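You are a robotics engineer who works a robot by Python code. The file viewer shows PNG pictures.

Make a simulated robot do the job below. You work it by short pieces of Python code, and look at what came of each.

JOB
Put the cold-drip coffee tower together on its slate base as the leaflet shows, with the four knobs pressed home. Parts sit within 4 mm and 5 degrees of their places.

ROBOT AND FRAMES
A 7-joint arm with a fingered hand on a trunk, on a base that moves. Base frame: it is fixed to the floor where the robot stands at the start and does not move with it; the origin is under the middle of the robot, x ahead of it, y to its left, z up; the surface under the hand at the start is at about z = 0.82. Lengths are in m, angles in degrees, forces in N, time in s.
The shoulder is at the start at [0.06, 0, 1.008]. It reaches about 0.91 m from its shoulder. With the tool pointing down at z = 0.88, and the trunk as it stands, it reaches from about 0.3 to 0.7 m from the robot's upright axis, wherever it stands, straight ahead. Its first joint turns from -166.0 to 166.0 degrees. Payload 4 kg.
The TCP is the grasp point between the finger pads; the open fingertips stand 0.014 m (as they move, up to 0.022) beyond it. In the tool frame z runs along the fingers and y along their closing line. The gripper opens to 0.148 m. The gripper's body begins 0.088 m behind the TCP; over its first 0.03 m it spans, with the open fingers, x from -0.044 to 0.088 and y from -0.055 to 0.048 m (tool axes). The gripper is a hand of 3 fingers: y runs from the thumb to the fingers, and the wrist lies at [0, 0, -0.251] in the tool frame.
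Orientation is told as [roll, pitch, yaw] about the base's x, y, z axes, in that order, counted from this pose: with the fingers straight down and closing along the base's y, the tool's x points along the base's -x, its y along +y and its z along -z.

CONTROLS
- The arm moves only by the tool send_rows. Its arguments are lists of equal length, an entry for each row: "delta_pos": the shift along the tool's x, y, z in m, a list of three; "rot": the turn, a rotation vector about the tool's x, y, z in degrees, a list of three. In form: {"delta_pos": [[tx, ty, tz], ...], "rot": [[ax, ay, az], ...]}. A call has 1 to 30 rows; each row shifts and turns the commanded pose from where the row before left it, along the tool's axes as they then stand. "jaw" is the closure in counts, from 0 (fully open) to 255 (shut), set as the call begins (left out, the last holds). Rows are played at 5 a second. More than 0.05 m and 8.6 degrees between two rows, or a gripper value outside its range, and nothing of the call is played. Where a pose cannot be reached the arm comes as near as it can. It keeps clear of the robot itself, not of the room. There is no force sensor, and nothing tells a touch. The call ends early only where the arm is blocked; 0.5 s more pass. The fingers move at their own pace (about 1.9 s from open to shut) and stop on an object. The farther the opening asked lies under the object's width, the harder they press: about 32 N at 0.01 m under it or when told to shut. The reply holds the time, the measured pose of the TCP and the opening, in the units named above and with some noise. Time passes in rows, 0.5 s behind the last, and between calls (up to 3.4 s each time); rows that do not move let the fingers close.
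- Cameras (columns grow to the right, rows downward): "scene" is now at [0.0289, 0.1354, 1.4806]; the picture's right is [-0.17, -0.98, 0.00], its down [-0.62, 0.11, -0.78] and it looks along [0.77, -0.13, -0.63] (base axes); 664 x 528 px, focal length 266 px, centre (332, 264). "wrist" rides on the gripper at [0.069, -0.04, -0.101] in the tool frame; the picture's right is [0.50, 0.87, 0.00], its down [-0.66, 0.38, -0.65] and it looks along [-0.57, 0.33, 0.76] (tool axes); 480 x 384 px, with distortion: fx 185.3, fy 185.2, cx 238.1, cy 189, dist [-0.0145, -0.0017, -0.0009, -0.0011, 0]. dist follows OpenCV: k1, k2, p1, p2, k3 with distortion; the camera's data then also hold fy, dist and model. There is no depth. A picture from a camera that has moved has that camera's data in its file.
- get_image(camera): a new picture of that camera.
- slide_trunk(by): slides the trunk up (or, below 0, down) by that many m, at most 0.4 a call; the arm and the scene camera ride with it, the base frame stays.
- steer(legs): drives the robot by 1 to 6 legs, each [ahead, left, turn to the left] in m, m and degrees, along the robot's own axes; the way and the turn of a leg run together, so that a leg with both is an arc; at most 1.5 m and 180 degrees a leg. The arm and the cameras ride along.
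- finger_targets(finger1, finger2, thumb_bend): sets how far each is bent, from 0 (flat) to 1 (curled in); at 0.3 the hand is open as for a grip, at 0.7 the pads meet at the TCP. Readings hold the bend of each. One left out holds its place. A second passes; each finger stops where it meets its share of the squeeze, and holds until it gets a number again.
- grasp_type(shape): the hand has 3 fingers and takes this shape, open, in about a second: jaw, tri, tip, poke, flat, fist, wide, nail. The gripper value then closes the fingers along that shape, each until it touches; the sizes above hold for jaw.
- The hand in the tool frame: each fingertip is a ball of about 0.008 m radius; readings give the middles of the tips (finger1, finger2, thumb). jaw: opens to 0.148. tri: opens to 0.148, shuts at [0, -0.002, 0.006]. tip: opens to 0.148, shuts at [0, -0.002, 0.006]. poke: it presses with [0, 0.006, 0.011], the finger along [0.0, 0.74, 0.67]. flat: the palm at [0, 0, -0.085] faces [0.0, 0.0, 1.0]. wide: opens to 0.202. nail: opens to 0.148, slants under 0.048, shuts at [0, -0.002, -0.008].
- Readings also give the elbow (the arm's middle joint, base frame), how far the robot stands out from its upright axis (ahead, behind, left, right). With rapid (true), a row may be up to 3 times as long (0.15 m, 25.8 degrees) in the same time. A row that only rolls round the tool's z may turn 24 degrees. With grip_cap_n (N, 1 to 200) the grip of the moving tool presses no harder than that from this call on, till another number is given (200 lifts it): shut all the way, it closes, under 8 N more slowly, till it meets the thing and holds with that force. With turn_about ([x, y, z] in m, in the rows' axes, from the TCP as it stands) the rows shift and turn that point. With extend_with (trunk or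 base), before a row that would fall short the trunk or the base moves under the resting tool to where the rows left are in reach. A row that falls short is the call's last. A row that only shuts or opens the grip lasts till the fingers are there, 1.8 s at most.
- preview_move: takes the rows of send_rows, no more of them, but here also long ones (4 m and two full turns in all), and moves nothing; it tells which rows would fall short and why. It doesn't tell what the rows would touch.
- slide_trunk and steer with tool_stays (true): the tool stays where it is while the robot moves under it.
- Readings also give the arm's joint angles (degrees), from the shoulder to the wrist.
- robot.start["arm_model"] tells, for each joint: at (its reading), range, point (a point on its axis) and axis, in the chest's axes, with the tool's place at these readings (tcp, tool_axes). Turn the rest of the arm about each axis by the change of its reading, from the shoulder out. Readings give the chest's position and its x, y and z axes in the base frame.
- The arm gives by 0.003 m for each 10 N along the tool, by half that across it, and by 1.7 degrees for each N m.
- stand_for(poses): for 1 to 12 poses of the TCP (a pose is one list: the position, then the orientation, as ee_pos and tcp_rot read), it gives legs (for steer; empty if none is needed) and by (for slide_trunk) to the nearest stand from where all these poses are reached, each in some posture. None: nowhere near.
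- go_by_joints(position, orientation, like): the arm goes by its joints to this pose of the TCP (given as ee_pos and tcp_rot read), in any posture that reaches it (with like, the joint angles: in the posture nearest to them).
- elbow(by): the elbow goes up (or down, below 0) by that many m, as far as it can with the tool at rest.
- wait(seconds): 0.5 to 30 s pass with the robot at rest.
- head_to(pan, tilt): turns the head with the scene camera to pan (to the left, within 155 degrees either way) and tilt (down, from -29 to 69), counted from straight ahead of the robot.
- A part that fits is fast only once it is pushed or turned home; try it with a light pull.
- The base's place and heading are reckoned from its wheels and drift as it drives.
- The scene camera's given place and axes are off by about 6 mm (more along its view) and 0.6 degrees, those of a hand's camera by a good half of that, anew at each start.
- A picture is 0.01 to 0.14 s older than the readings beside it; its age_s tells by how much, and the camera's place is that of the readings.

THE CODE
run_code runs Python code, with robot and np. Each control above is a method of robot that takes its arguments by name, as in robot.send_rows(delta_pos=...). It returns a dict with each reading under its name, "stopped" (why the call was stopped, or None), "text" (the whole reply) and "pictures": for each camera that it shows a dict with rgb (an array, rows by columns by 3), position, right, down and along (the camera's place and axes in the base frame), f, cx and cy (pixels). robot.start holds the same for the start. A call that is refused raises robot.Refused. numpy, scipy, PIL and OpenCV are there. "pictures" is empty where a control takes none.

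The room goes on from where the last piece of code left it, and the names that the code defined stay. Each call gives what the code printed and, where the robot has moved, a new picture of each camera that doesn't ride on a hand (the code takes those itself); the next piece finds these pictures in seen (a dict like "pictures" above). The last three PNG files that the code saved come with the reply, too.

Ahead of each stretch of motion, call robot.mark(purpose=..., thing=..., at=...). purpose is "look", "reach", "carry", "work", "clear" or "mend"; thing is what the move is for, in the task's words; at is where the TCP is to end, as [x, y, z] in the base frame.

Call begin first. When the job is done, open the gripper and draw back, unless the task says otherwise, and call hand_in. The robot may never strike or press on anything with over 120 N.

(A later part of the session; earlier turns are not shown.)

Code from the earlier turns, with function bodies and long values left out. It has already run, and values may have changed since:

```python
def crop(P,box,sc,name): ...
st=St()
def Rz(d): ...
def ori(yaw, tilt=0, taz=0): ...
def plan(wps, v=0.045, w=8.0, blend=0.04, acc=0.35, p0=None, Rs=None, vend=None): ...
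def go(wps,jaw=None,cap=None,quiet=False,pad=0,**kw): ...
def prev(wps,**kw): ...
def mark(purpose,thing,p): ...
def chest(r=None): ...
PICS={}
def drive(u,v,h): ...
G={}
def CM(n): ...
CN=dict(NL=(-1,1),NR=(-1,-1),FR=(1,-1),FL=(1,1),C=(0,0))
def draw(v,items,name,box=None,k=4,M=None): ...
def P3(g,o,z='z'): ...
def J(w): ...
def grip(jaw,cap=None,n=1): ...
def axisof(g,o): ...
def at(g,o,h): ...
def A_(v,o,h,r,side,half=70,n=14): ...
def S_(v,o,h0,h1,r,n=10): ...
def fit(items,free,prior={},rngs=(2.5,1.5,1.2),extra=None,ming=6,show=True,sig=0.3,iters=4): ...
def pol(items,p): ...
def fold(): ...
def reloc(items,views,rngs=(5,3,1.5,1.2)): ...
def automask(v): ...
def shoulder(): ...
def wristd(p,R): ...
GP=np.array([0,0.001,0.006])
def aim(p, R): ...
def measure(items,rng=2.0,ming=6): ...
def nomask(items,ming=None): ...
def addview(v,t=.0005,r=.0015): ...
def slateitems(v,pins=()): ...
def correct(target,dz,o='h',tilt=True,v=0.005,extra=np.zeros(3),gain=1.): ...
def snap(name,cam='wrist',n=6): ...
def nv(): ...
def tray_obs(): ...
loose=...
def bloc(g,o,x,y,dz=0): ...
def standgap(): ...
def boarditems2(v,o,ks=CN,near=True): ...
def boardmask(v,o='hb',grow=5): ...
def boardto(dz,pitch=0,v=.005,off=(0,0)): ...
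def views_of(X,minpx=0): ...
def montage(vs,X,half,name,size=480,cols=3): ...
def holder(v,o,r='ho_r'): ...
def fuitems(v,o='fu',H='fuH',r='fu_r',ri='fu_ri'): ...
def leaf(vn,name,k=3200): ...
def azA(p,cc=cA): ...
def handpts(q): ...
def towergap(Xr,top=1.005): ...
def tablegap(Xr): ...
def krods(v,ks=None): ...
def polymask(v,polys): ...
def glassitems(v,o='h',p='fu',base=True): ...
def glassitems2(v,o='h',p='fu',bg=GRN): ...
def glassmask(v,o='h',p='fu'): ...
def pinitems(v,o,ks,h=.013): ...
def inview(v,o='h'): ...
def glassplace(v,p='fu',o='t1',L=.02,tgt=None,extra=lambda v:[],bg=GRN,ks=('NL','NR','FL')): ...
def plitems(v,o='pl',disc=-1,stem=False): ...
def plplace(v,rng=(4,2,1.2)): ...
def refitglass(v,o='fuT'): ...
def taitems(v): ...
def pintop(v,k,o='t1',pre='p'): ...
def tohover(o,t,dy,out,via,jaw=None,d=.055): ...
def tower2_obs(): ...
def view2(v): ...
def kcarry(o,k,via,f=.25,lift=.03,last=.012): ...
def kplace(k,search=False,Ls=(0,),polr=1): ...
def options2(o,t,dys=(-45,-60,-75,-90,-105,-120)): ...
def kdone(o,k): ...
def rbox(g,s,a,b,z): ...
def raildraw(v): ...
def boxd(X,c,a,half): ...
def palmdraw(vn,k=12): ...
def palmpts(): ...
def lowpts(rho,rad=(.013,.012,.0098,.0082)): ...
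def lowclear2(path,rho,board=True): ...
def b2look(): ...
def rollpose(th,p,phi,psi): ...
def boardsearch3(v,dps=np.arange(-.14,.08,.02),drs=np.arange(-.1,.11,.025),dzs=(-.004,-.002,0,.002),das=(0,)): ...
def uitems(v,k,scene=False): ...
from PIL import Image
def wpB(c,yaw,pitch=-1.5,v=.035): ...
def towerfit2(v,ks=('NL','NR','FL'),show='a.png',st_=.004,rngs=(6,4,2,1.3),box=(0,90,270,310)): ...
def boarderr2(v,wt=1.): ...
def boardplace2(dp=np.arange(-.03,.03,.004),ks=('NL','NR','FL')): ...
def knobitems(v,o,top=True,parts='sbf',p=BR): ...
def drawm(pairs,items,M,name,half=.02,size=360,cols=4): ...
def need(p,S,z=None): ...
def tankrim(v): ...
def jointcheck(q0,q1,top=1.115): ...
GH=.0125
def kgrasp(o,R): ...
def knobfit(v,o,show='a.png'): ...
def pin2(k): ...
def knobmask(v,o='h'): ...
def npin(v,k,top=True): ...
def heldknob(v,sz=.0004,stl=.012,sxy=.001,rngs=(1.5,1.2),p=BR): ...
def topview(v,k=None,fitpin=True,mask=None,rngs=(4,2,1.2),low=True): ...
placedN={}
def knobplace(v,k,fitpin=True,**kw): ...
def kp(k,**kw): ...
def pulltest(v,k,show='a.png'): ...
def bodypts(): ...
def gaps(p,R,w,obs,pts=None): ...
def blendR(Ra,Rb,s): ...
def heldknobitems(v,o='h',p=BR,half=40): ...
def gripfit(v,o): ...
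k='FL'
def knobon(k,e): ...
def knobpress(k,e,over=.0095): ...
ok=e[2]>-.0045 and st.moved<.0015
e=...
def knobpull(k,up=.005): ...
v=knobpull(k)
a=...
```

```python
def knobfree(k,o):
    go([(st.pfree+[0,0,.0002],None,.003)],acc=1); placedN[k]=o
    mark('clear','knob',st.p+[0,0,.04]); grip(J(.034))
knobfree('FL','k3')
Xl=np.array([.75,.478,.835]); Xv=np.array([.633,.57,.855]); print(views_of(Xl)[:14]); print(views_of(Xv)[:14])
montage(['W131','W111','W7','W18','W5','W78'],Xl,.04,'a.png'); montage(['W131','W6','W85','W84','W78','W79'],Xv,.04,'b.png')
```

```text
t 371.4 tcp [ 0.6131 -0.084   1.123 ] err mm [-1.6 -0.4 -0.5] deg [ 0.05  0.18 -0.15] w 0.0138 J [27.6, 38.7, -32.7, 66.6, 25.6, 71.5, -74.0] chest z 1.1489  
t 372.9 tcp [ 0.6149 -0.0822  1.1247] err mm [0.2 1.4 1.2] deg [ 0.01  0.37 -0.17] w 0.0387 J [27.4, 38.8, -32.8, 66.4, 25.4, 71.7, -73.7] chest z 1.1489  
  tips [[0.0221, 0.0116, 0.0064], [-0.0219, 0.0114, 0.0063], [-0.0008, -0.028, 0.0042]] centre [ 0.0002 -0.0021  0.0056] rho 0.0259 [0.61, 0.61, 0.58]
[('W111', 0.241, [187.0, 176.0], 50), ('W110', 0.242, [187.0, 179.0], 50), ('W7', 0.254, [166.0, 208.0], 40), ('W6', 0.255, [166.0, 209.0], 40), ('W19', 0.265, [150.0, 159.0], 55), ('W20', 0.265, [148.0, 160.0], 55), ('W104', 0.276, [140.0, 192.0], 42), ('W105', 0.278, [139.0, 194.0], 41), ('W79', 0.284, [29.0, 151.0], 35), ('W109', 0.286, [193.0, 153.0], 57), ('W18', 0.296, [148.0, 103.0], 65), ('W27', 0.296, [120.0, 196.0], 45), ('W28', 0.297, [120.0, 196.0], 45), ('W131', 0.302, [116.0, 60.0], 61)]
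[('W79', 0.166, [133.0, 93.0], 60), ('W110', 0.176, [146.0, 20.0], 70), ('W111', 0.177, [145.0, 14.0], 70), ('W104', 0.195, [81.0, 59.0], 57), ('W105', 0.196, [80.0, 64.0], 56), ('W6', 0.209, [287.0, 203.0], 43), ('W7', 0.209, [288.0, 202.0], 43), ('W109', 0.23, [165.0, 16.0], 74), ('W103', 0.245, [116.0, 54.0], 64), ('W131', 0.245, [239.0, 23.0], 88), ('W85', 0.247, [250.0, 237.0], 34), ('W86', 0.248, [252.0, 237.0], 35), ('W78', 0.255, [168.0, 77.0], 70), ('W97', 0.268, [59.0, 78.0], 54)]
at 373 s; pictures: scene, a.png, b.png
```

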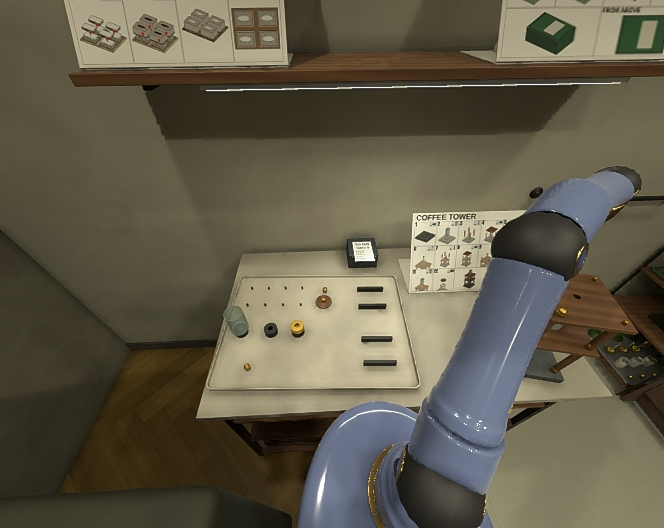

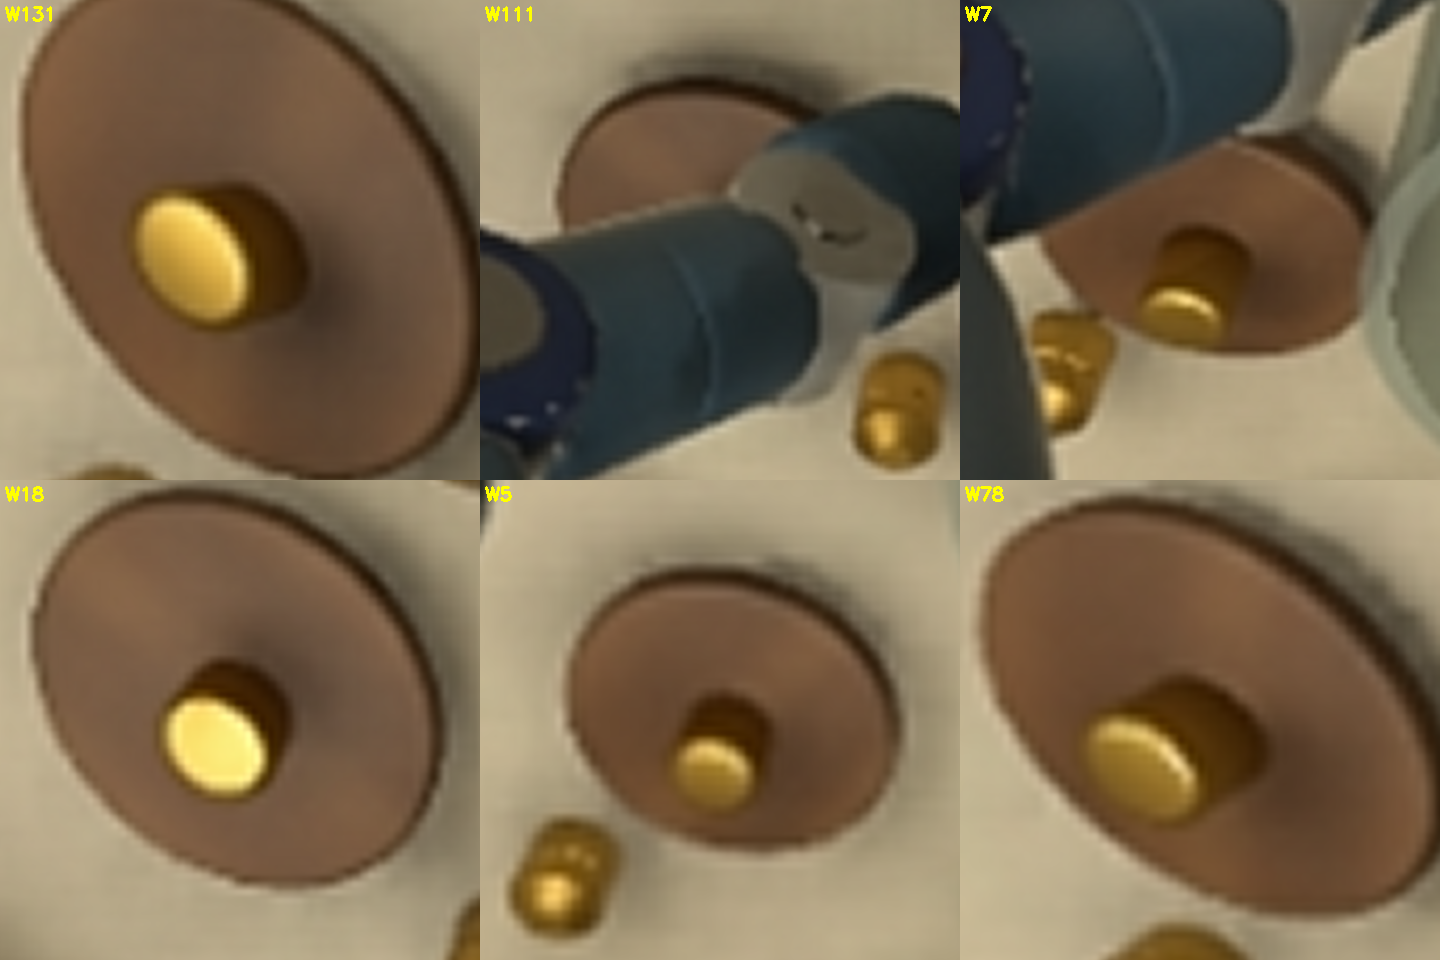

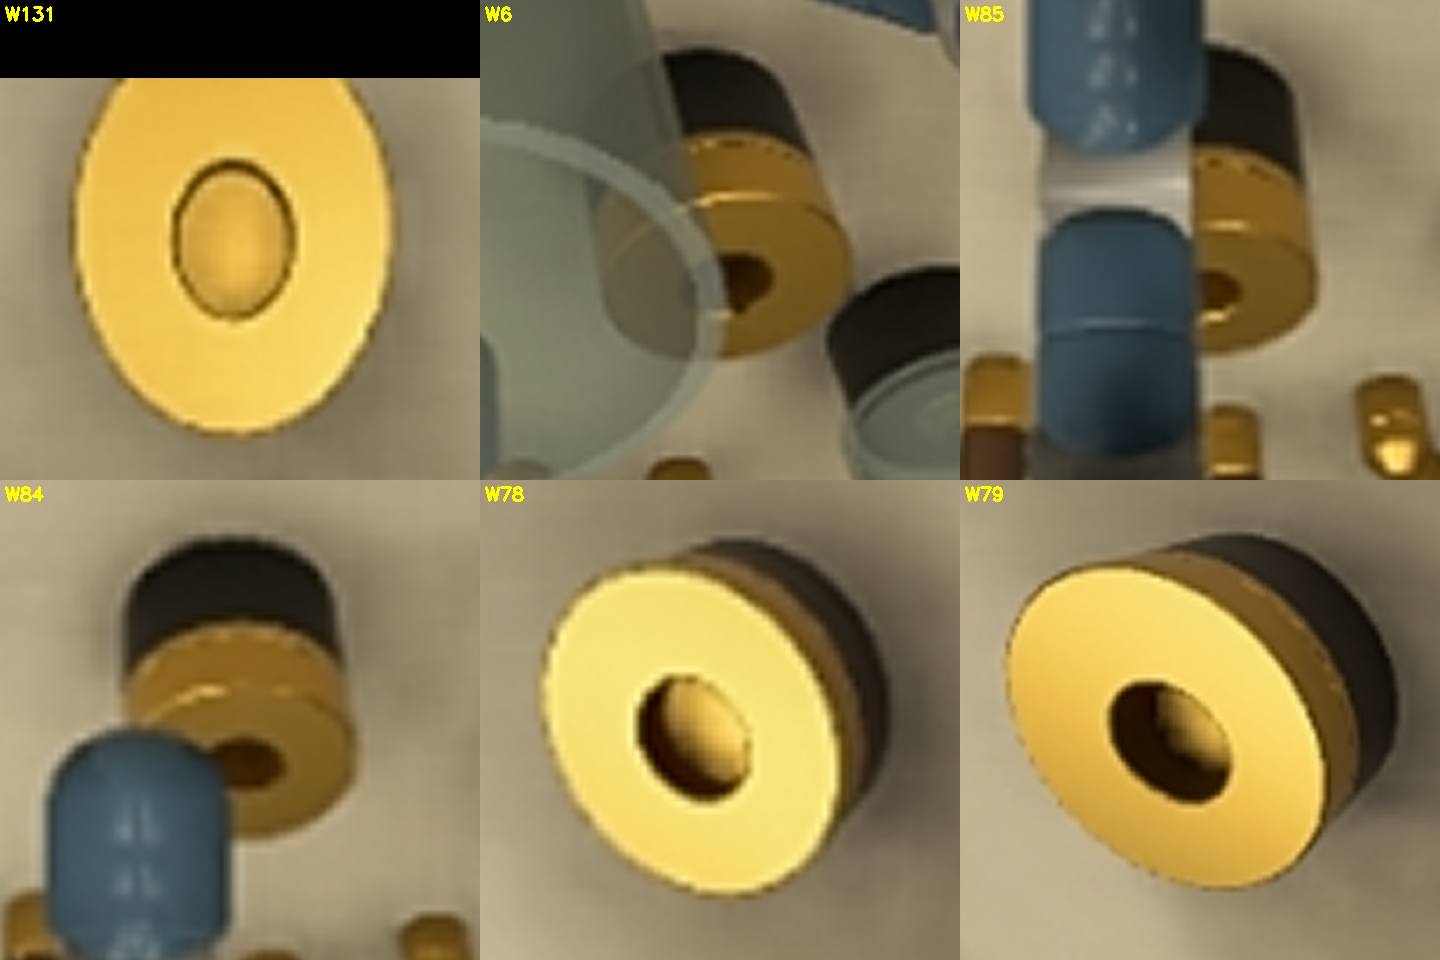

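```python
G.update(li_x=.7495,li_y=.478,li_z=.835,li_tx=0.,li_ty=0.,li_r=.033,li_t=-.005,li_kr=.0088,li_kh=.018,li_kq=.0078)
def liditems(v,o='li',bg=1,knob=True,edge=True):
    it=[]
    if edge: it+=pol(A_(v,o,0.,'li_r','far',85,24),bg)+pol(A_(v,o,'li_t','li_r','near',75,20),bg)+pol(A_(v,o,0.,'li_r','near',55,14),-1)
    if knob: it+=pol(A_(v,o,0.,'li_kr','near',70,10)+S_(v,o,.002,.014,'li_kr',5),(0,.3,1))+pol(A_(v,o,'li_kh','li_kq','far',80,10),(-1,-1,.3))+pol(A_(v,o,'li_kh','li_kq','near',60,10),-1)
    return it
LV=['W131','W18','W5','W78','W7','W111']
for v_ in LV: automask(v_)
its=sum([liditems(v_) for v_ in LV],[])
fr=['li_x','li_y','li_z','li_r','li_t','li_kr','li_kh','li_kq']
M=fit(its,fr,{'li_t':(-.005,.002)},rngs=(4,3,2,1.2),ming=4)
drawm([(v_,at(G,'li',.003)) for v_ in LV],its,M,'a.png',half=.042,size=480,cols=3)
G.update(va_x=.633,va_y=.57,va_z=.8508,va_tx=0.,va_ty=0.,va_r=.0222,vaH=.0155,va_ri=.0077,va_f=.005)
def valveitems(v,o='va',top=-1,base=(-1,-.8,0),bg=(-.7,-.3,1)):
    it=pol(A_(v,o,'vaH','va_r','far',85,24),bg)+pol(A_(v,o,'vaH','va_ri','far',85,12),1)+A_(v,o,'vaH','va_ri','near',70,12)
    d=CM(v)[0]-P3(G,o); el=np.degrees(np.arcsin(d@axisof(G,o)/np.linalg.norm(d)))
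    if el>50: it+=pol(A_(v,o,'vaH','va_r','near',70,20),top)
    if el<78 and base is not None: it+=pol(A_(v,o,0.,'va_r','near',55,14),base)
    return it
VV=['W131','W79','W78','W104','W110','W103','W84','W85']
for v_ in VV: automask(v_)
its=sum([valveitems(v_) for v_ in VV],[])
M=fit(its,['va_x','va_y','va_z','va_r','vaH','va_ri'],{},rngs=(4,3,2,1.2),ming=4)
drawm([(v_,at(G,'va',.005)) for v_ in VV],its,M,'b.png',half=.036,size=400,cols=4)
```

```text
li_x=0.7493(0.0) li_y=0.4802(0.0) li_z=0.8368(0.1) li_r=0.0294(0.0) li_t=-0.0065(0.2) li_kr=0.0077(0.0) li_kh=0.0150(0.1) li_kq=0.0066(0.0) | n 454 med 0.19 rms 0.28
va_x=0.6343(0.0) va_y=0.5697(0.0) va_z=0.8486(0.1) va_r=0.0215(0.0) vaH=0.0167(0.1) va_ri=0.0084(0.0) | n 473 med 0.38 rms 0.52
at 373 s; pictures: a.png, b.png
```

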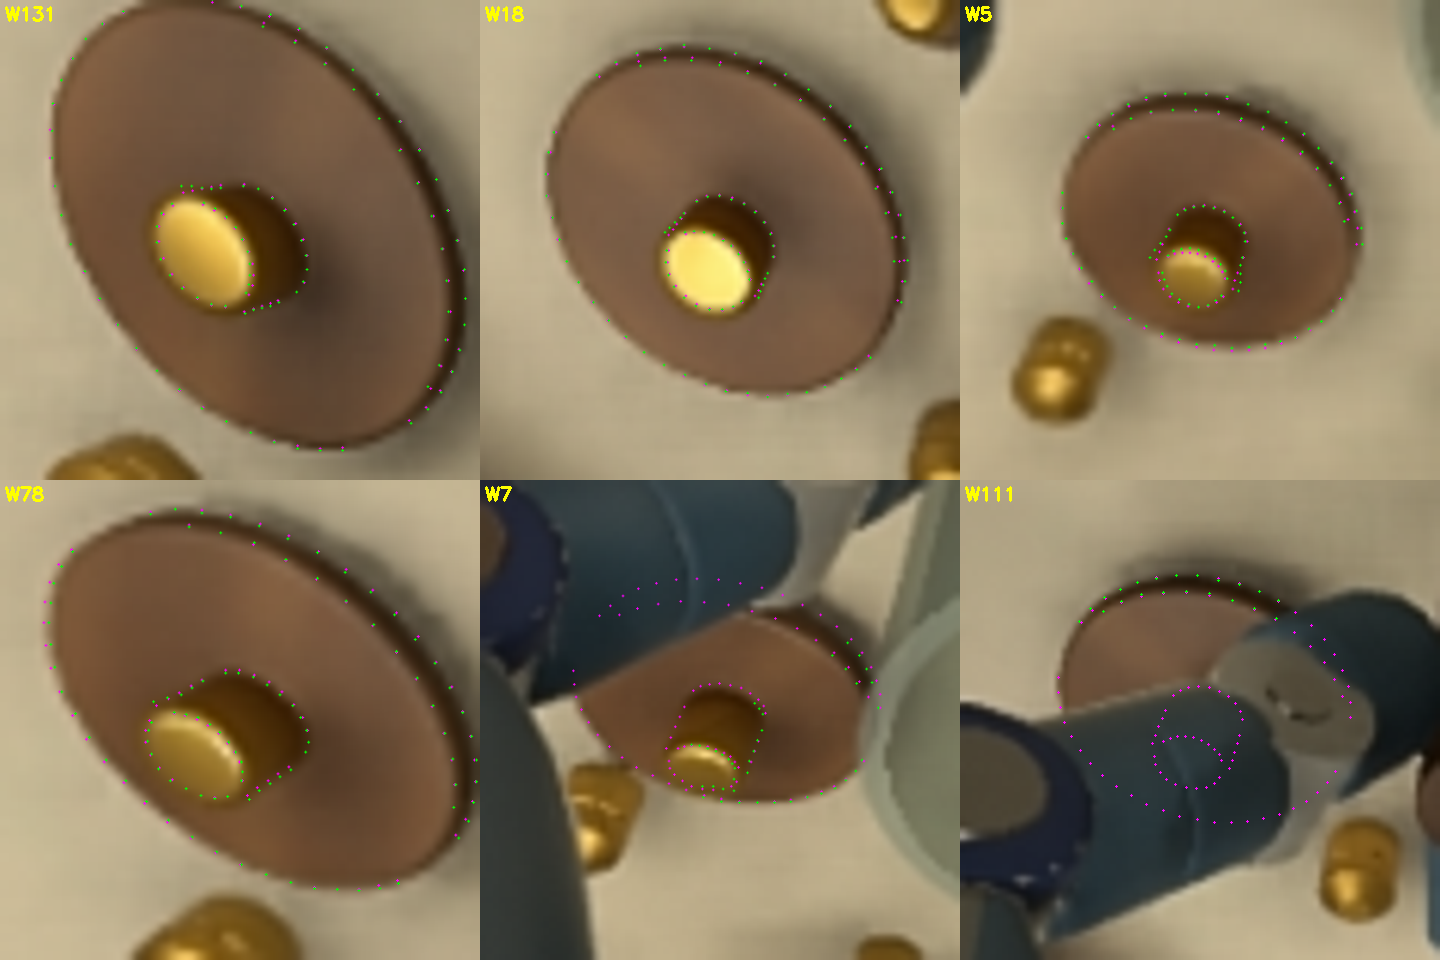

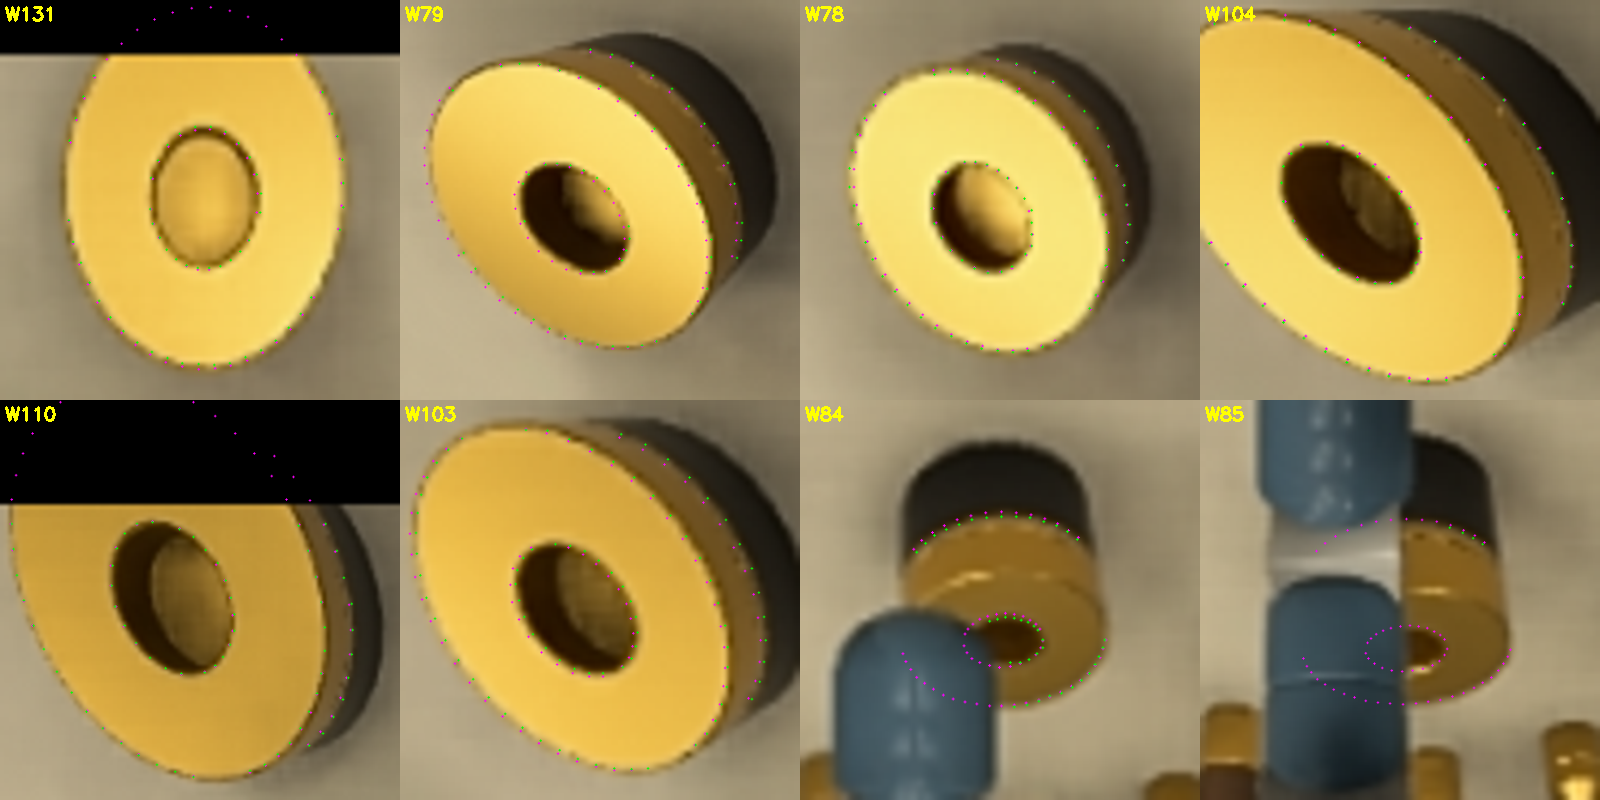

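```python
loose['lid']=([G['li_x'],G['li_y'],.8245],.0125,.0295); loose['lidknob']=([G['li_x'],G['li_y'],.8245],.0275,.008); loose['valve']=([G['va_x'],G['va_y'],.8245],.041,.022)
v=nv(); snap(v); crop(PICS[v],(150,80,330,240),5,'b.png')
c,A=chest(); DV=-.062
def wd(p,R,dv=DV): return np.linalg.norm(np.array(p)+R@np.array([0,0,-.251])-(shoulder()+[0,dv,0]))
for t in(4,5,6,7):
    R=ori(-37,t,-7); pg=kgrasp('k4',R); Rf=Rz(-44)@R; pf=pin2('FR')+[0,0,.029+GH]-Rf@np.array(GP)
    print(t,'%.3f %.3f'%(wd(pg,R),wd(pf,Rf)),{k:round(x*1e3) for k,x in gaps(pg,R,.030,tray_obs()).items() if x<.03})
```

```text
4 0.630 0.652 {'lid': 6, 'lidknob': 26}
5 0.626 0.647 {'lid': 6, 'lidknob': 25}
6 0.622 0.643 {'lid': 6, 'lidknob': 25}
7 0.619 0.639 {'lid': 6, 'lidknob': 25}
at 373 s; pictures: b.png
```

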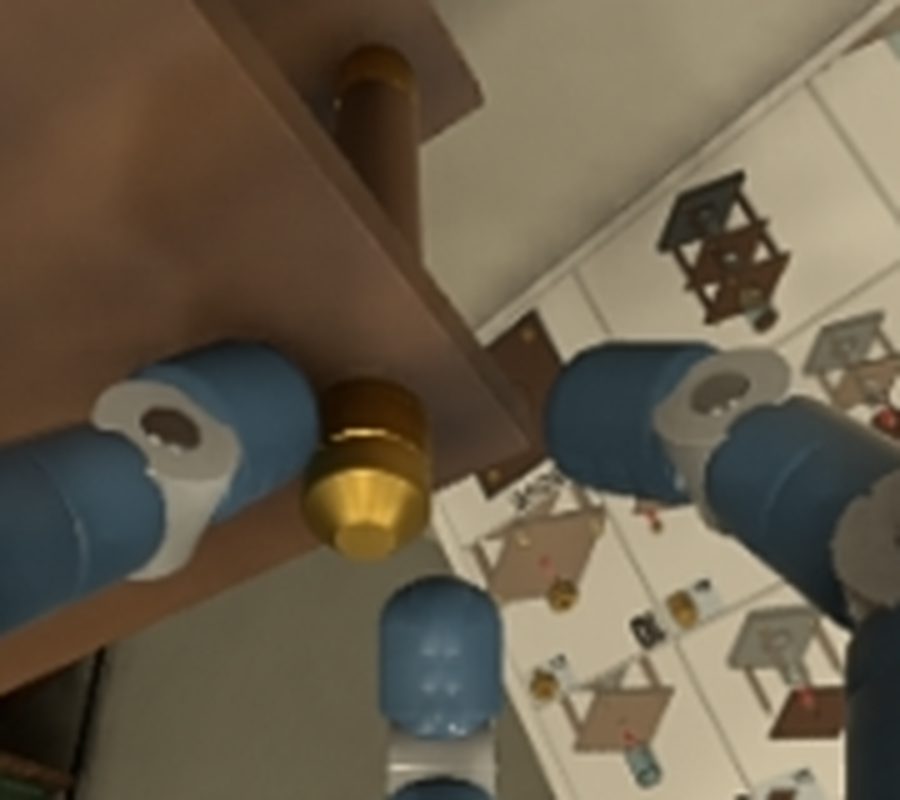

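```python
S='S_a11'; snap(S,'scene'); print(v,st.mp,st.r['fingertips'],st.r['bend'])
Image.fromarray(PICS[v]['rgb']).resize((1440,1152),Image.LANCZOS).save('a.png')
a=np.hstack([np.array(Image.fromarray(PICS[x]['rgb']).crop((470,255,650,395)).resize((900,700),Image.BICUBIC)) for x in('S_a10',S)]); Image.fromarray(a).save('b.png')
a=np.hstack([np.array(Image.fromarray(PICS[x]['rgb']).crop((60,0,330,270)).resize((810,810),Image.BICUBIC)) for x in('W149',v)]); Image.fromarray(np.clip(255*(a/255.)**.7,0,255).astype(np.uint8)).save('c.png')
```

```text
W152 [ 0.6146 -0.0826  1.1242] [[0.0221, 0.0116, 0.0064], [-0.0219, 0.0114, 0.0063], [-0.0008, -0.028, 0.0042]] [0.61, 0.61, 0.58]
at 373 s; pictures: a.png, b.png, c.png
```

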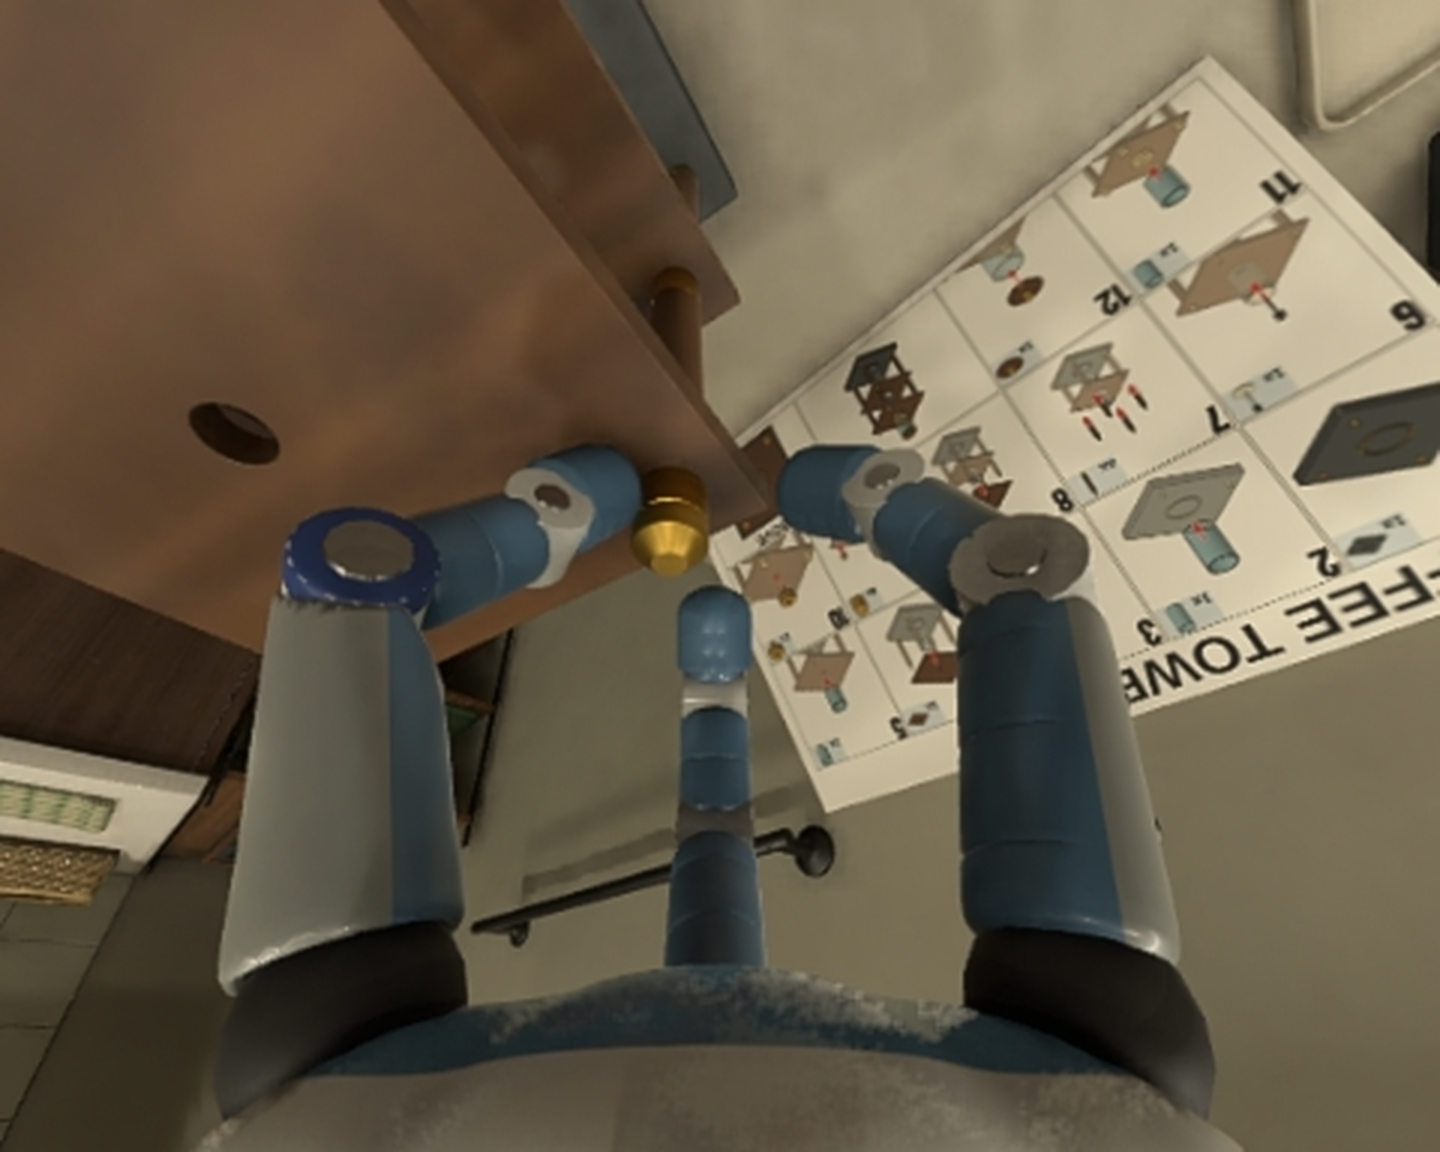

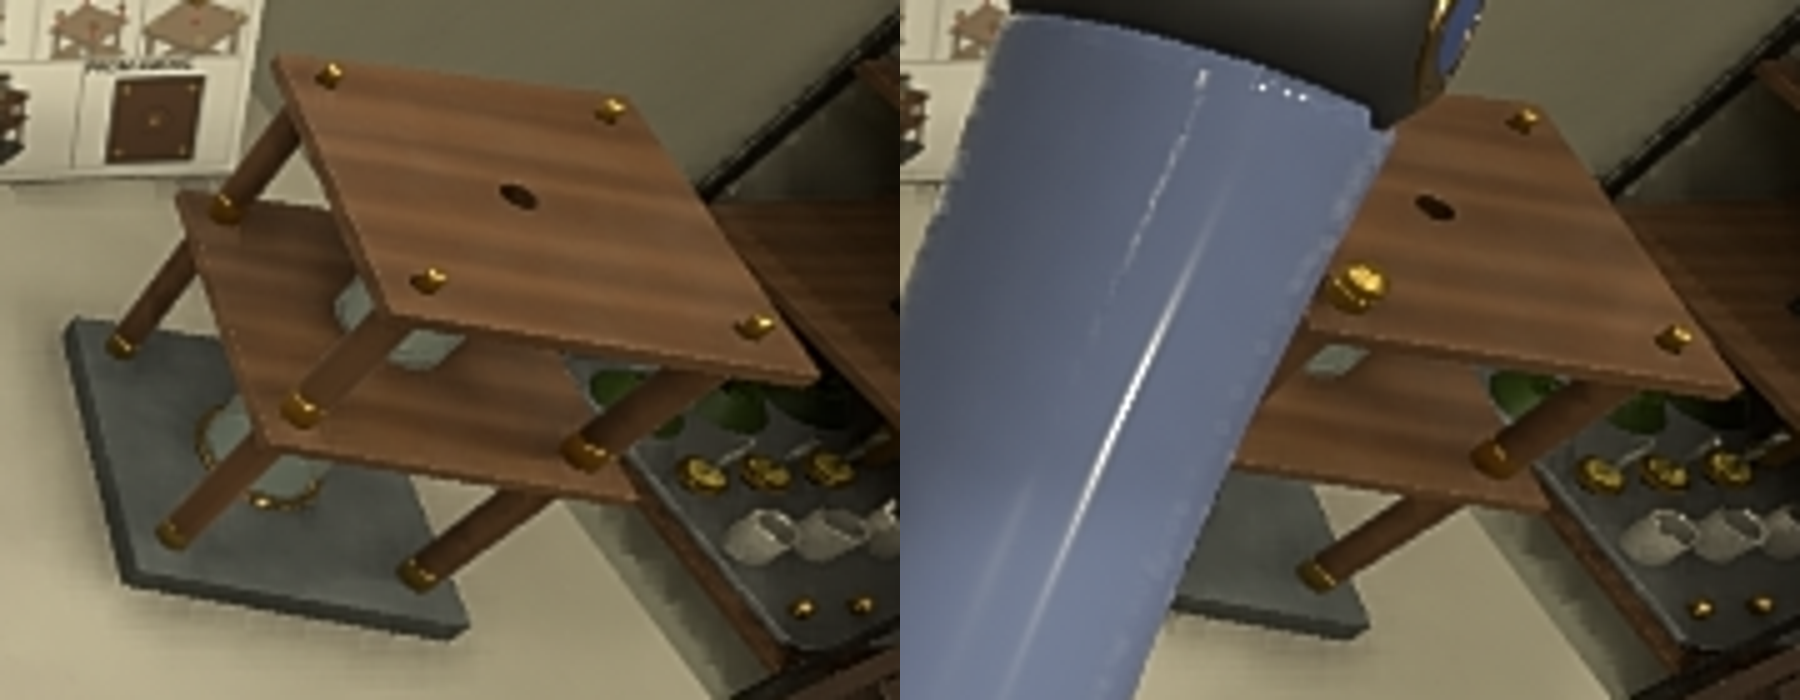

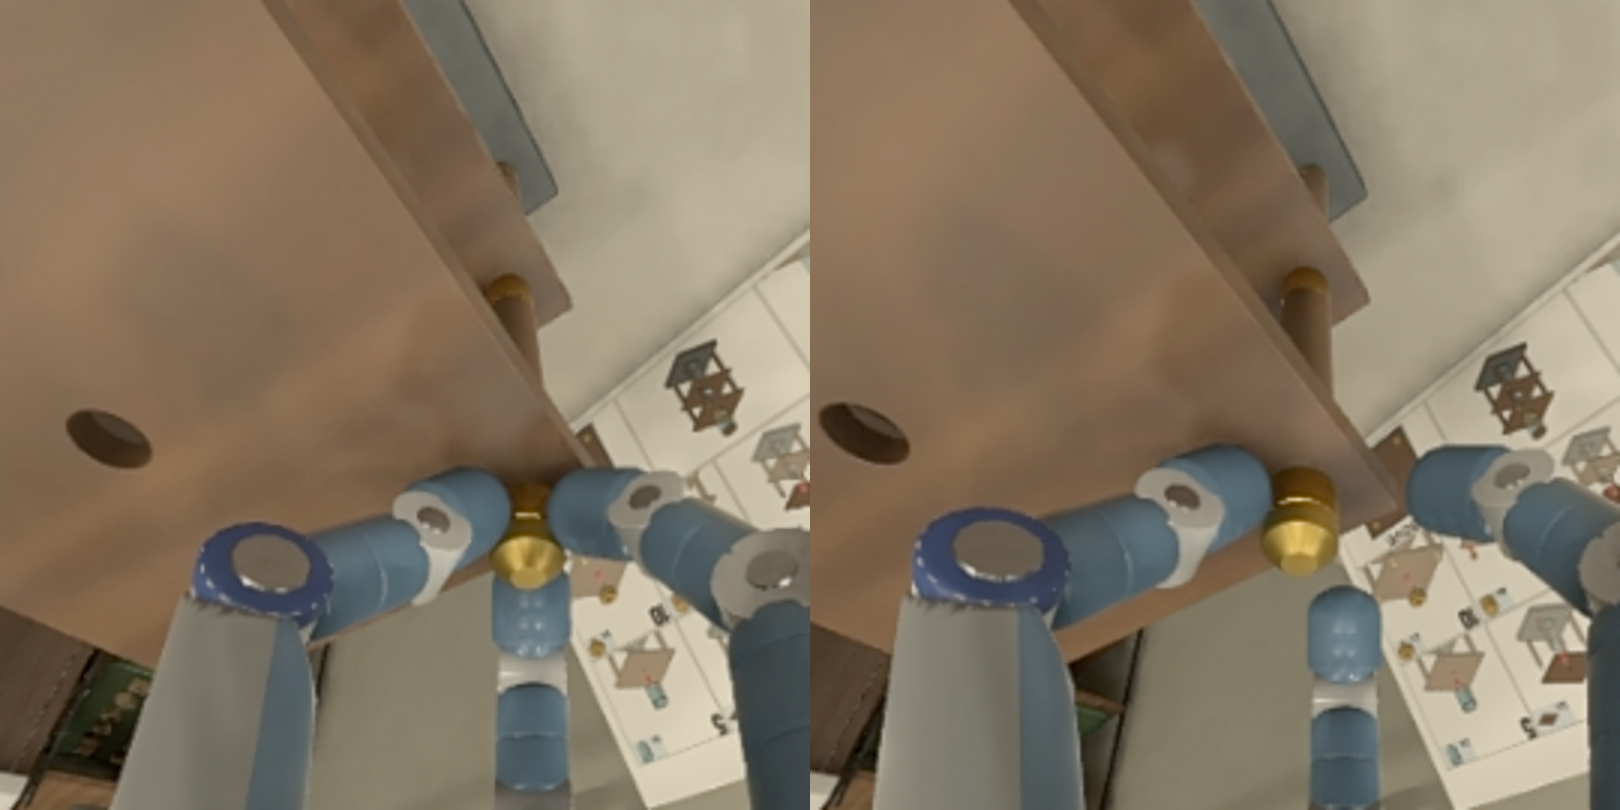

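```python
def towerstate(v,mk=None,show='a.png',rng=10,box=(40,0,330,290),dxy=(0,0)):
    P=PICS[v]; automask(v); m0=P['mask'].copy(); mk=m0 if mk is None else mk
    for a in('x','y','z','a','tx','ty'): G['tt_'+a]=G['t2_'+a]; G['tu_'+a]=G['t1_'+a]
    G['tt_x']+=dxy[0]; G['tt_y']+=dxy[1]; G['tu_x']+=dxy[0]*.4; G['tu_y']+=dxy[1]*.4
    P['mask']=mk; it=boarditems2(v,'tt',ks=('C',))
    M=fit(it,['tt_x','tt_y','tt_a'],{},rngs=(rng,5,3,1.2),ming=3,show=False)
    P['mask']=mk|boardmask(v,'tt',7); low=boarditems2(v,'tu',ks=()); M+=fit(low,['tu_x','tu_y'],{},rngs=(4,2,1.2),ming=4,show=False)
    P['mask']=P['mask']|boardmask(v,'tu',5); sl=slateitems(v); M+=measure(sl,2,4); P['mask']=m0
    print('top board shift mm',np.round((P3(G,'tt')-P3(G,'t2'))*1e3,1),'yaw %.2f'%np.degrees(G['tt_a']),'| lower board',np.round((P3(G,'tu')-P3(G,'t1'))*1e3,1))
    if show: draw(v,it+low+sl,show,box,4,M)
addview(v); G.update({v+'_tx':0.,v+'_ty':.0015,v+'_tz':.0005})
print('thumb direction',st.mR@np.array([0,-1,0]))
d=st.mR@np.array([0,-1,0]); towerstate(v,dxy=d[:2]*.009,rng=6)
print('FL corner shift',np.round((bloc(G,'tt',.066,.066)-pin2('FL'))*1e3,1),CN['FL'])
```

```text
thumb direction [-0.9574 -0.2588 -0.1282]
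top board shift mm [-7.7 -1.4  0. ] yaw -13.44 | lower board [-6.4 -0.2  0. ]
FL corner shift [-8.3 -0.5  0. ] (1, 1)
at 373 s; pictures: a.png
```

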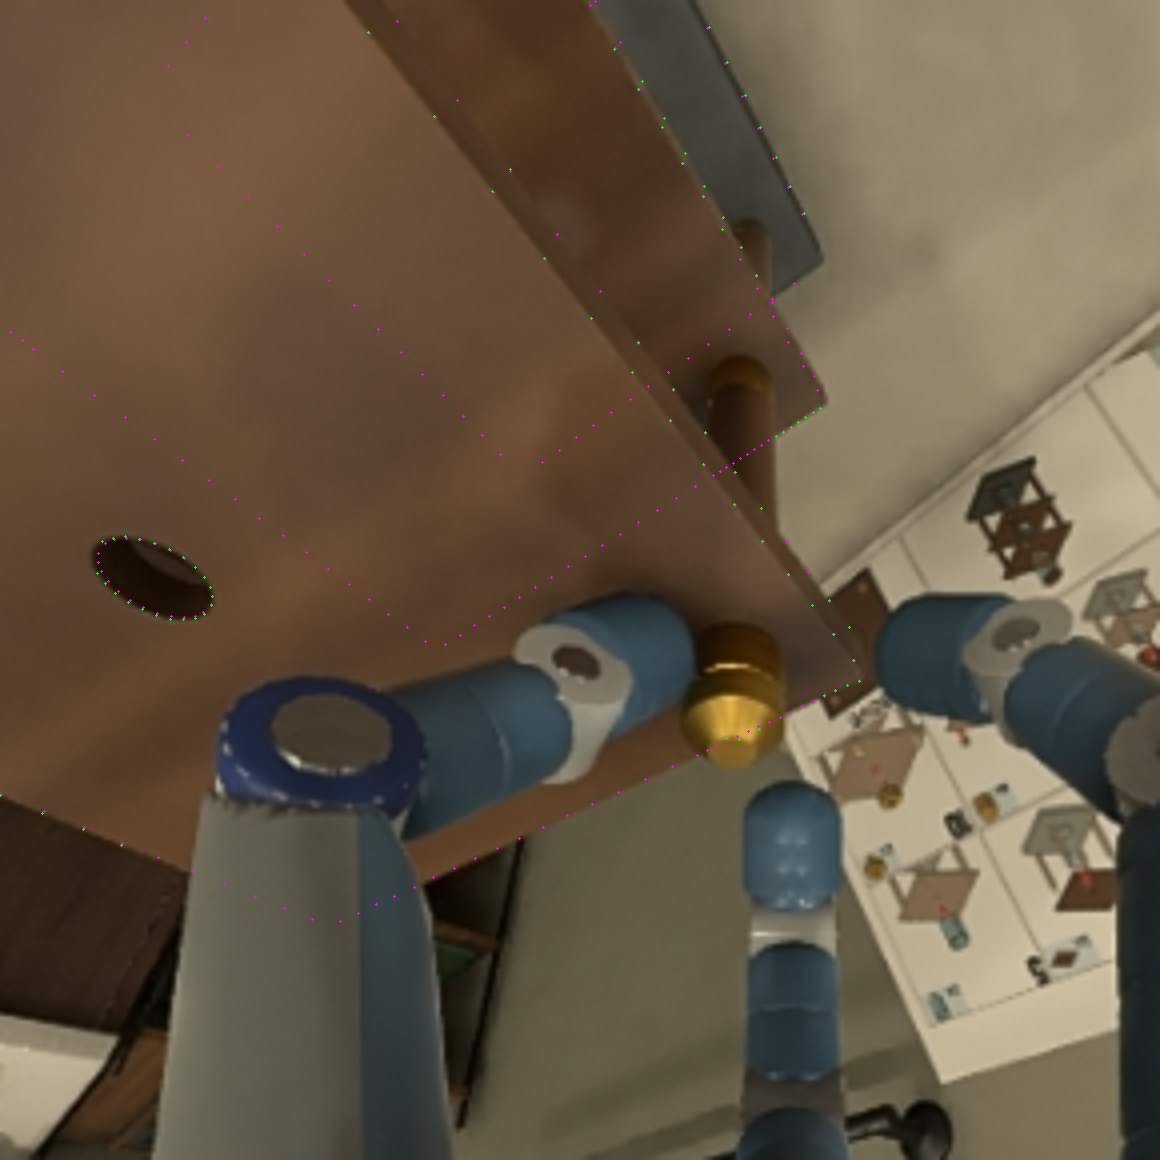

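```python
p=st.p.copy(); d=np.array([.0072,.0005,0])
mark('mend','tower top',p+d+[0,0,.007])
go([(p+d+[0,0,.0005],None,.002),(p+d+[0,0,.007],None,.002)],acc=1,blend=.001)
v=nv(); snap(v); addview(v); G.update({v+'_tx':0.,v+'_ty':.0015,v+'_tz':.0005}); print(st.r['fingertips'])
towerstate(v,rng=6); print('FL corner shift',np.round((bloc(G,'tt',.066,.066)-pin2('FL'))*1e3,1))
```

```text
t 375.0 tcp [ 0.622  -0.0825  1.1295] err mm [ 0.1  0.6 -1. ] deg [ 0.13  0.3  -0.16] w 0.033 J [27.6, 39.5, -32.5, 64.1, 25.5, 73.1, -72.9] chest z 1.1488  
[[0.0221, 0.0116, 0.0064], [-0.0219, 0.0114, 0.0063], [-0.0003, -0.0272, 0.0068]]
top board shift mm [-0.2  0.1  0. ] yaw -14.06 | lower board [-0.6  0.1  0. ]
FL corner shift [-0.3  0.2  0. ]
at 375 s; pictures: scene, a.png
```

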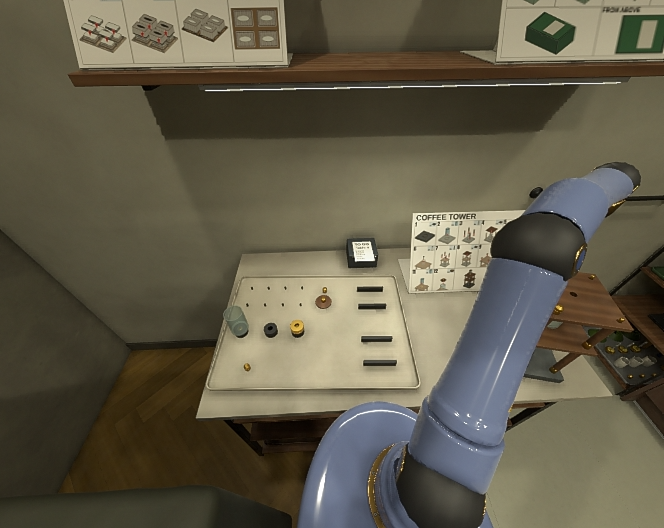

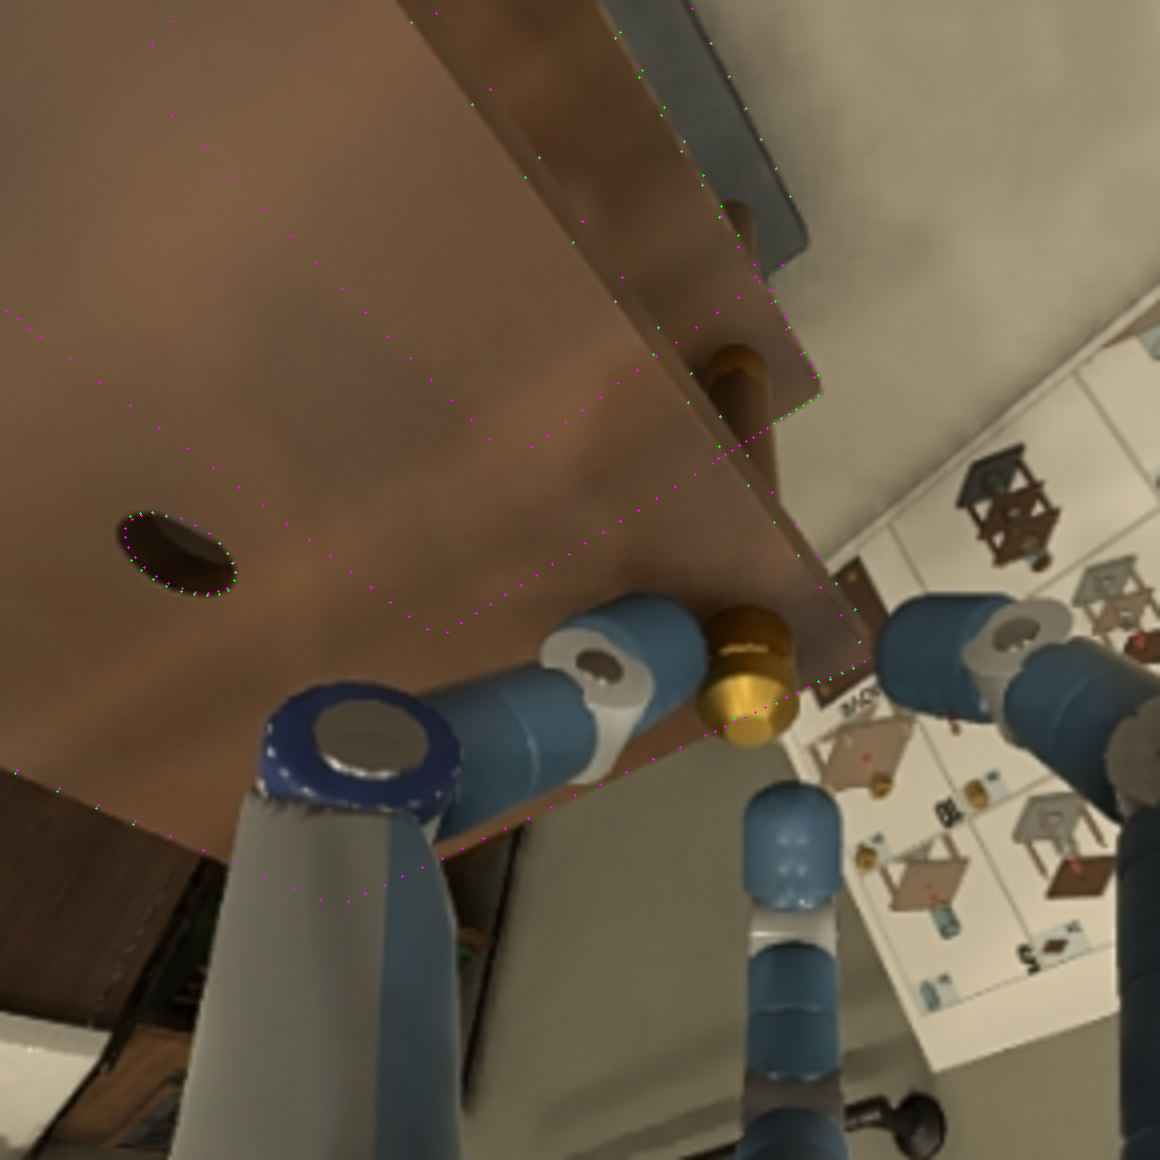

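```python
R=ori(-37,5.5,-7); GH=.0132; pg=kgrasp('k4',R); pa=pg+[0,-DV,.075]
wps=[(st.p+[-.005,0,.035],None,.012),(np.array([.63,.13,1.175]),blendR(st.R,R,.3)),(np.array([.75,.44,1.0]),blendR(st.R,R,.9)),(pa,R,.03)]
path=plan(wps,blend=.025); print(len(path),max(wristd(p,R_) for p,R_ in path)); r_=prev(wps,blend=.025)
assert 'every row is in reach' in r_['text']
mark('clear','knob',wps[0][0]); 
mark('reach','knob',pg)
go(wps,blend=.025,cap=10)
S='S_a12'; snap(S,'scene'); va=nv(); snap(va)
c,A=chest(); drive(c[0]-.002,c[1]+DV,0)
v=nv(); snap(v); S='S_d1'; snap(S,'scene'); print(va,v,st.mp)
Image.fromarray(PICS[v]['rgb']).resize((960,768),Image.LANCZOS).save('a.png')
```

```text
23 0.6223009644718379
23 rows: every row is in reach
fingertips at the last pose, as now bent (base frame): [[0.941, 0.225, 0.911], [0.964, 0.187, 0.914], [0.92, 0.186, 0.91]]
t 380.2 tcp [0.7998 0.5363 0.9172] err mm [-3.2  1.6 -1.4] deg [0.25 0.26 0.13] w 0.0337 J [-25.8, 62.5, -14.0, 54.0, 11.8, 59.9, -39.0] chest z 1.1487  
t 381.4 tcp [0.7979 0.4758 0.9171] err mm [-2.8  0.8 -1.6] deg [0.37 0.42 0.12] w 0.0337 J [-25.8, 62.4, -13.9, 54.3, 11.9, 59.7, -39.1] chest z 1.1488  
chest [0.1312 0.2688 1.1488] heading 0.036482467171259664 [0.729, 0.323, 0.328, 0.324] [0.2225, 0.1954, -21.5]
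W154 W155 [0.7975 0.4757 0.9169]
at 381 s; pictures: scene, a.png
```

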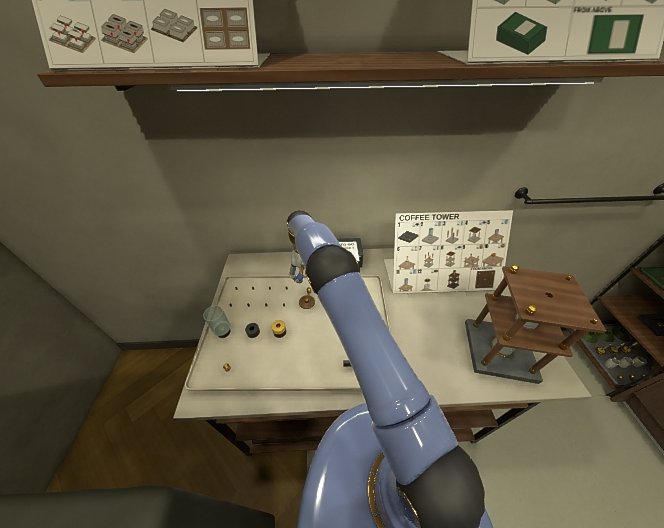

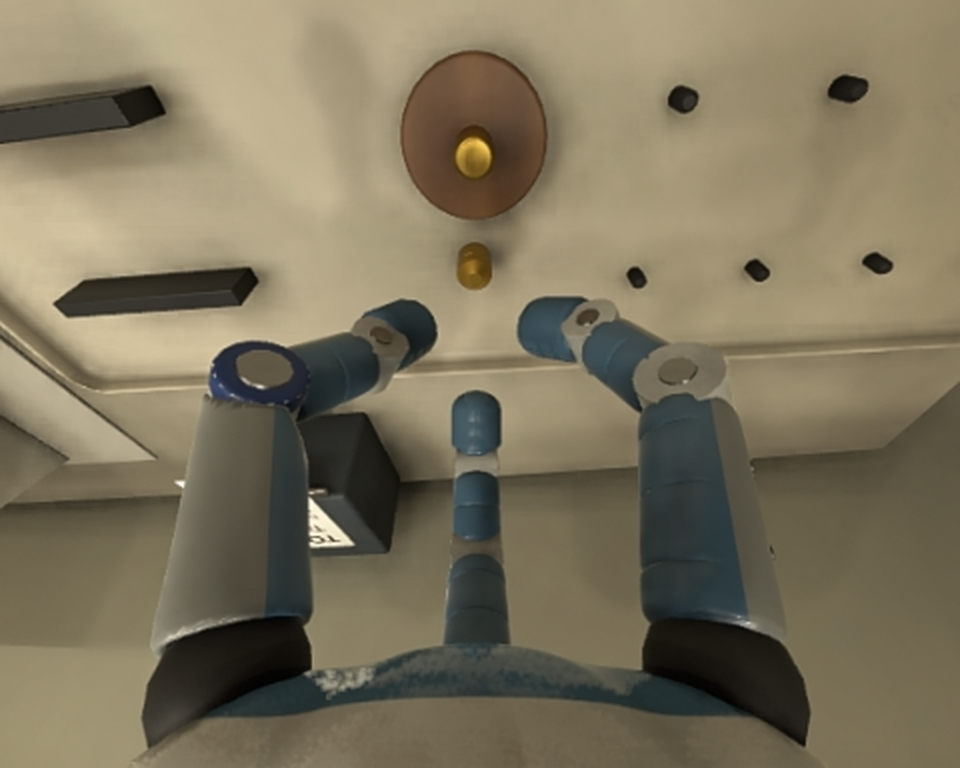

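```python
its=nomask(knobitems(v,'k4',top=False))+liditems(v)+slateitems(S)+boarditems2(S,'t2',ks=())
M=reloc(its,[v,S]); draw(v,its,'a.png',(180,10,300,160),6,M); draw(S,its,'b.png',(450,255,630,395),6,M); fold(); print(chest()[0])
v=nv(); snap(v); knobfit(v,'k4',show=None)
pg=kgrasp('k4',R); p,Rr=aim(pg,R); print({k:round(x*1e3) for k,x in gaps(pg,R,.030,tray_obs()).items() if x<.03}, pg, st.mp)
```

```text
st13_x=0.0007(0.5) st13_y=-0.0006(0.7) st13_a=-0.0000(1.1) | n 322 med 0.14 rms 0.28
[0.1319 0.2681 1.1488]
knob [0.8038 0.4734 0.8245] moved [-0.3 -0.1  0. ] knob foot - tips centre mm [  5.2  -2.  -86.3] rho 0.0247
{'lid': 6, 'lidknob': 25} [0.8026 0.4726 0.8436] [0.798  0.475  0.9169]
at 381 s; pictures: a.png, b.png
```

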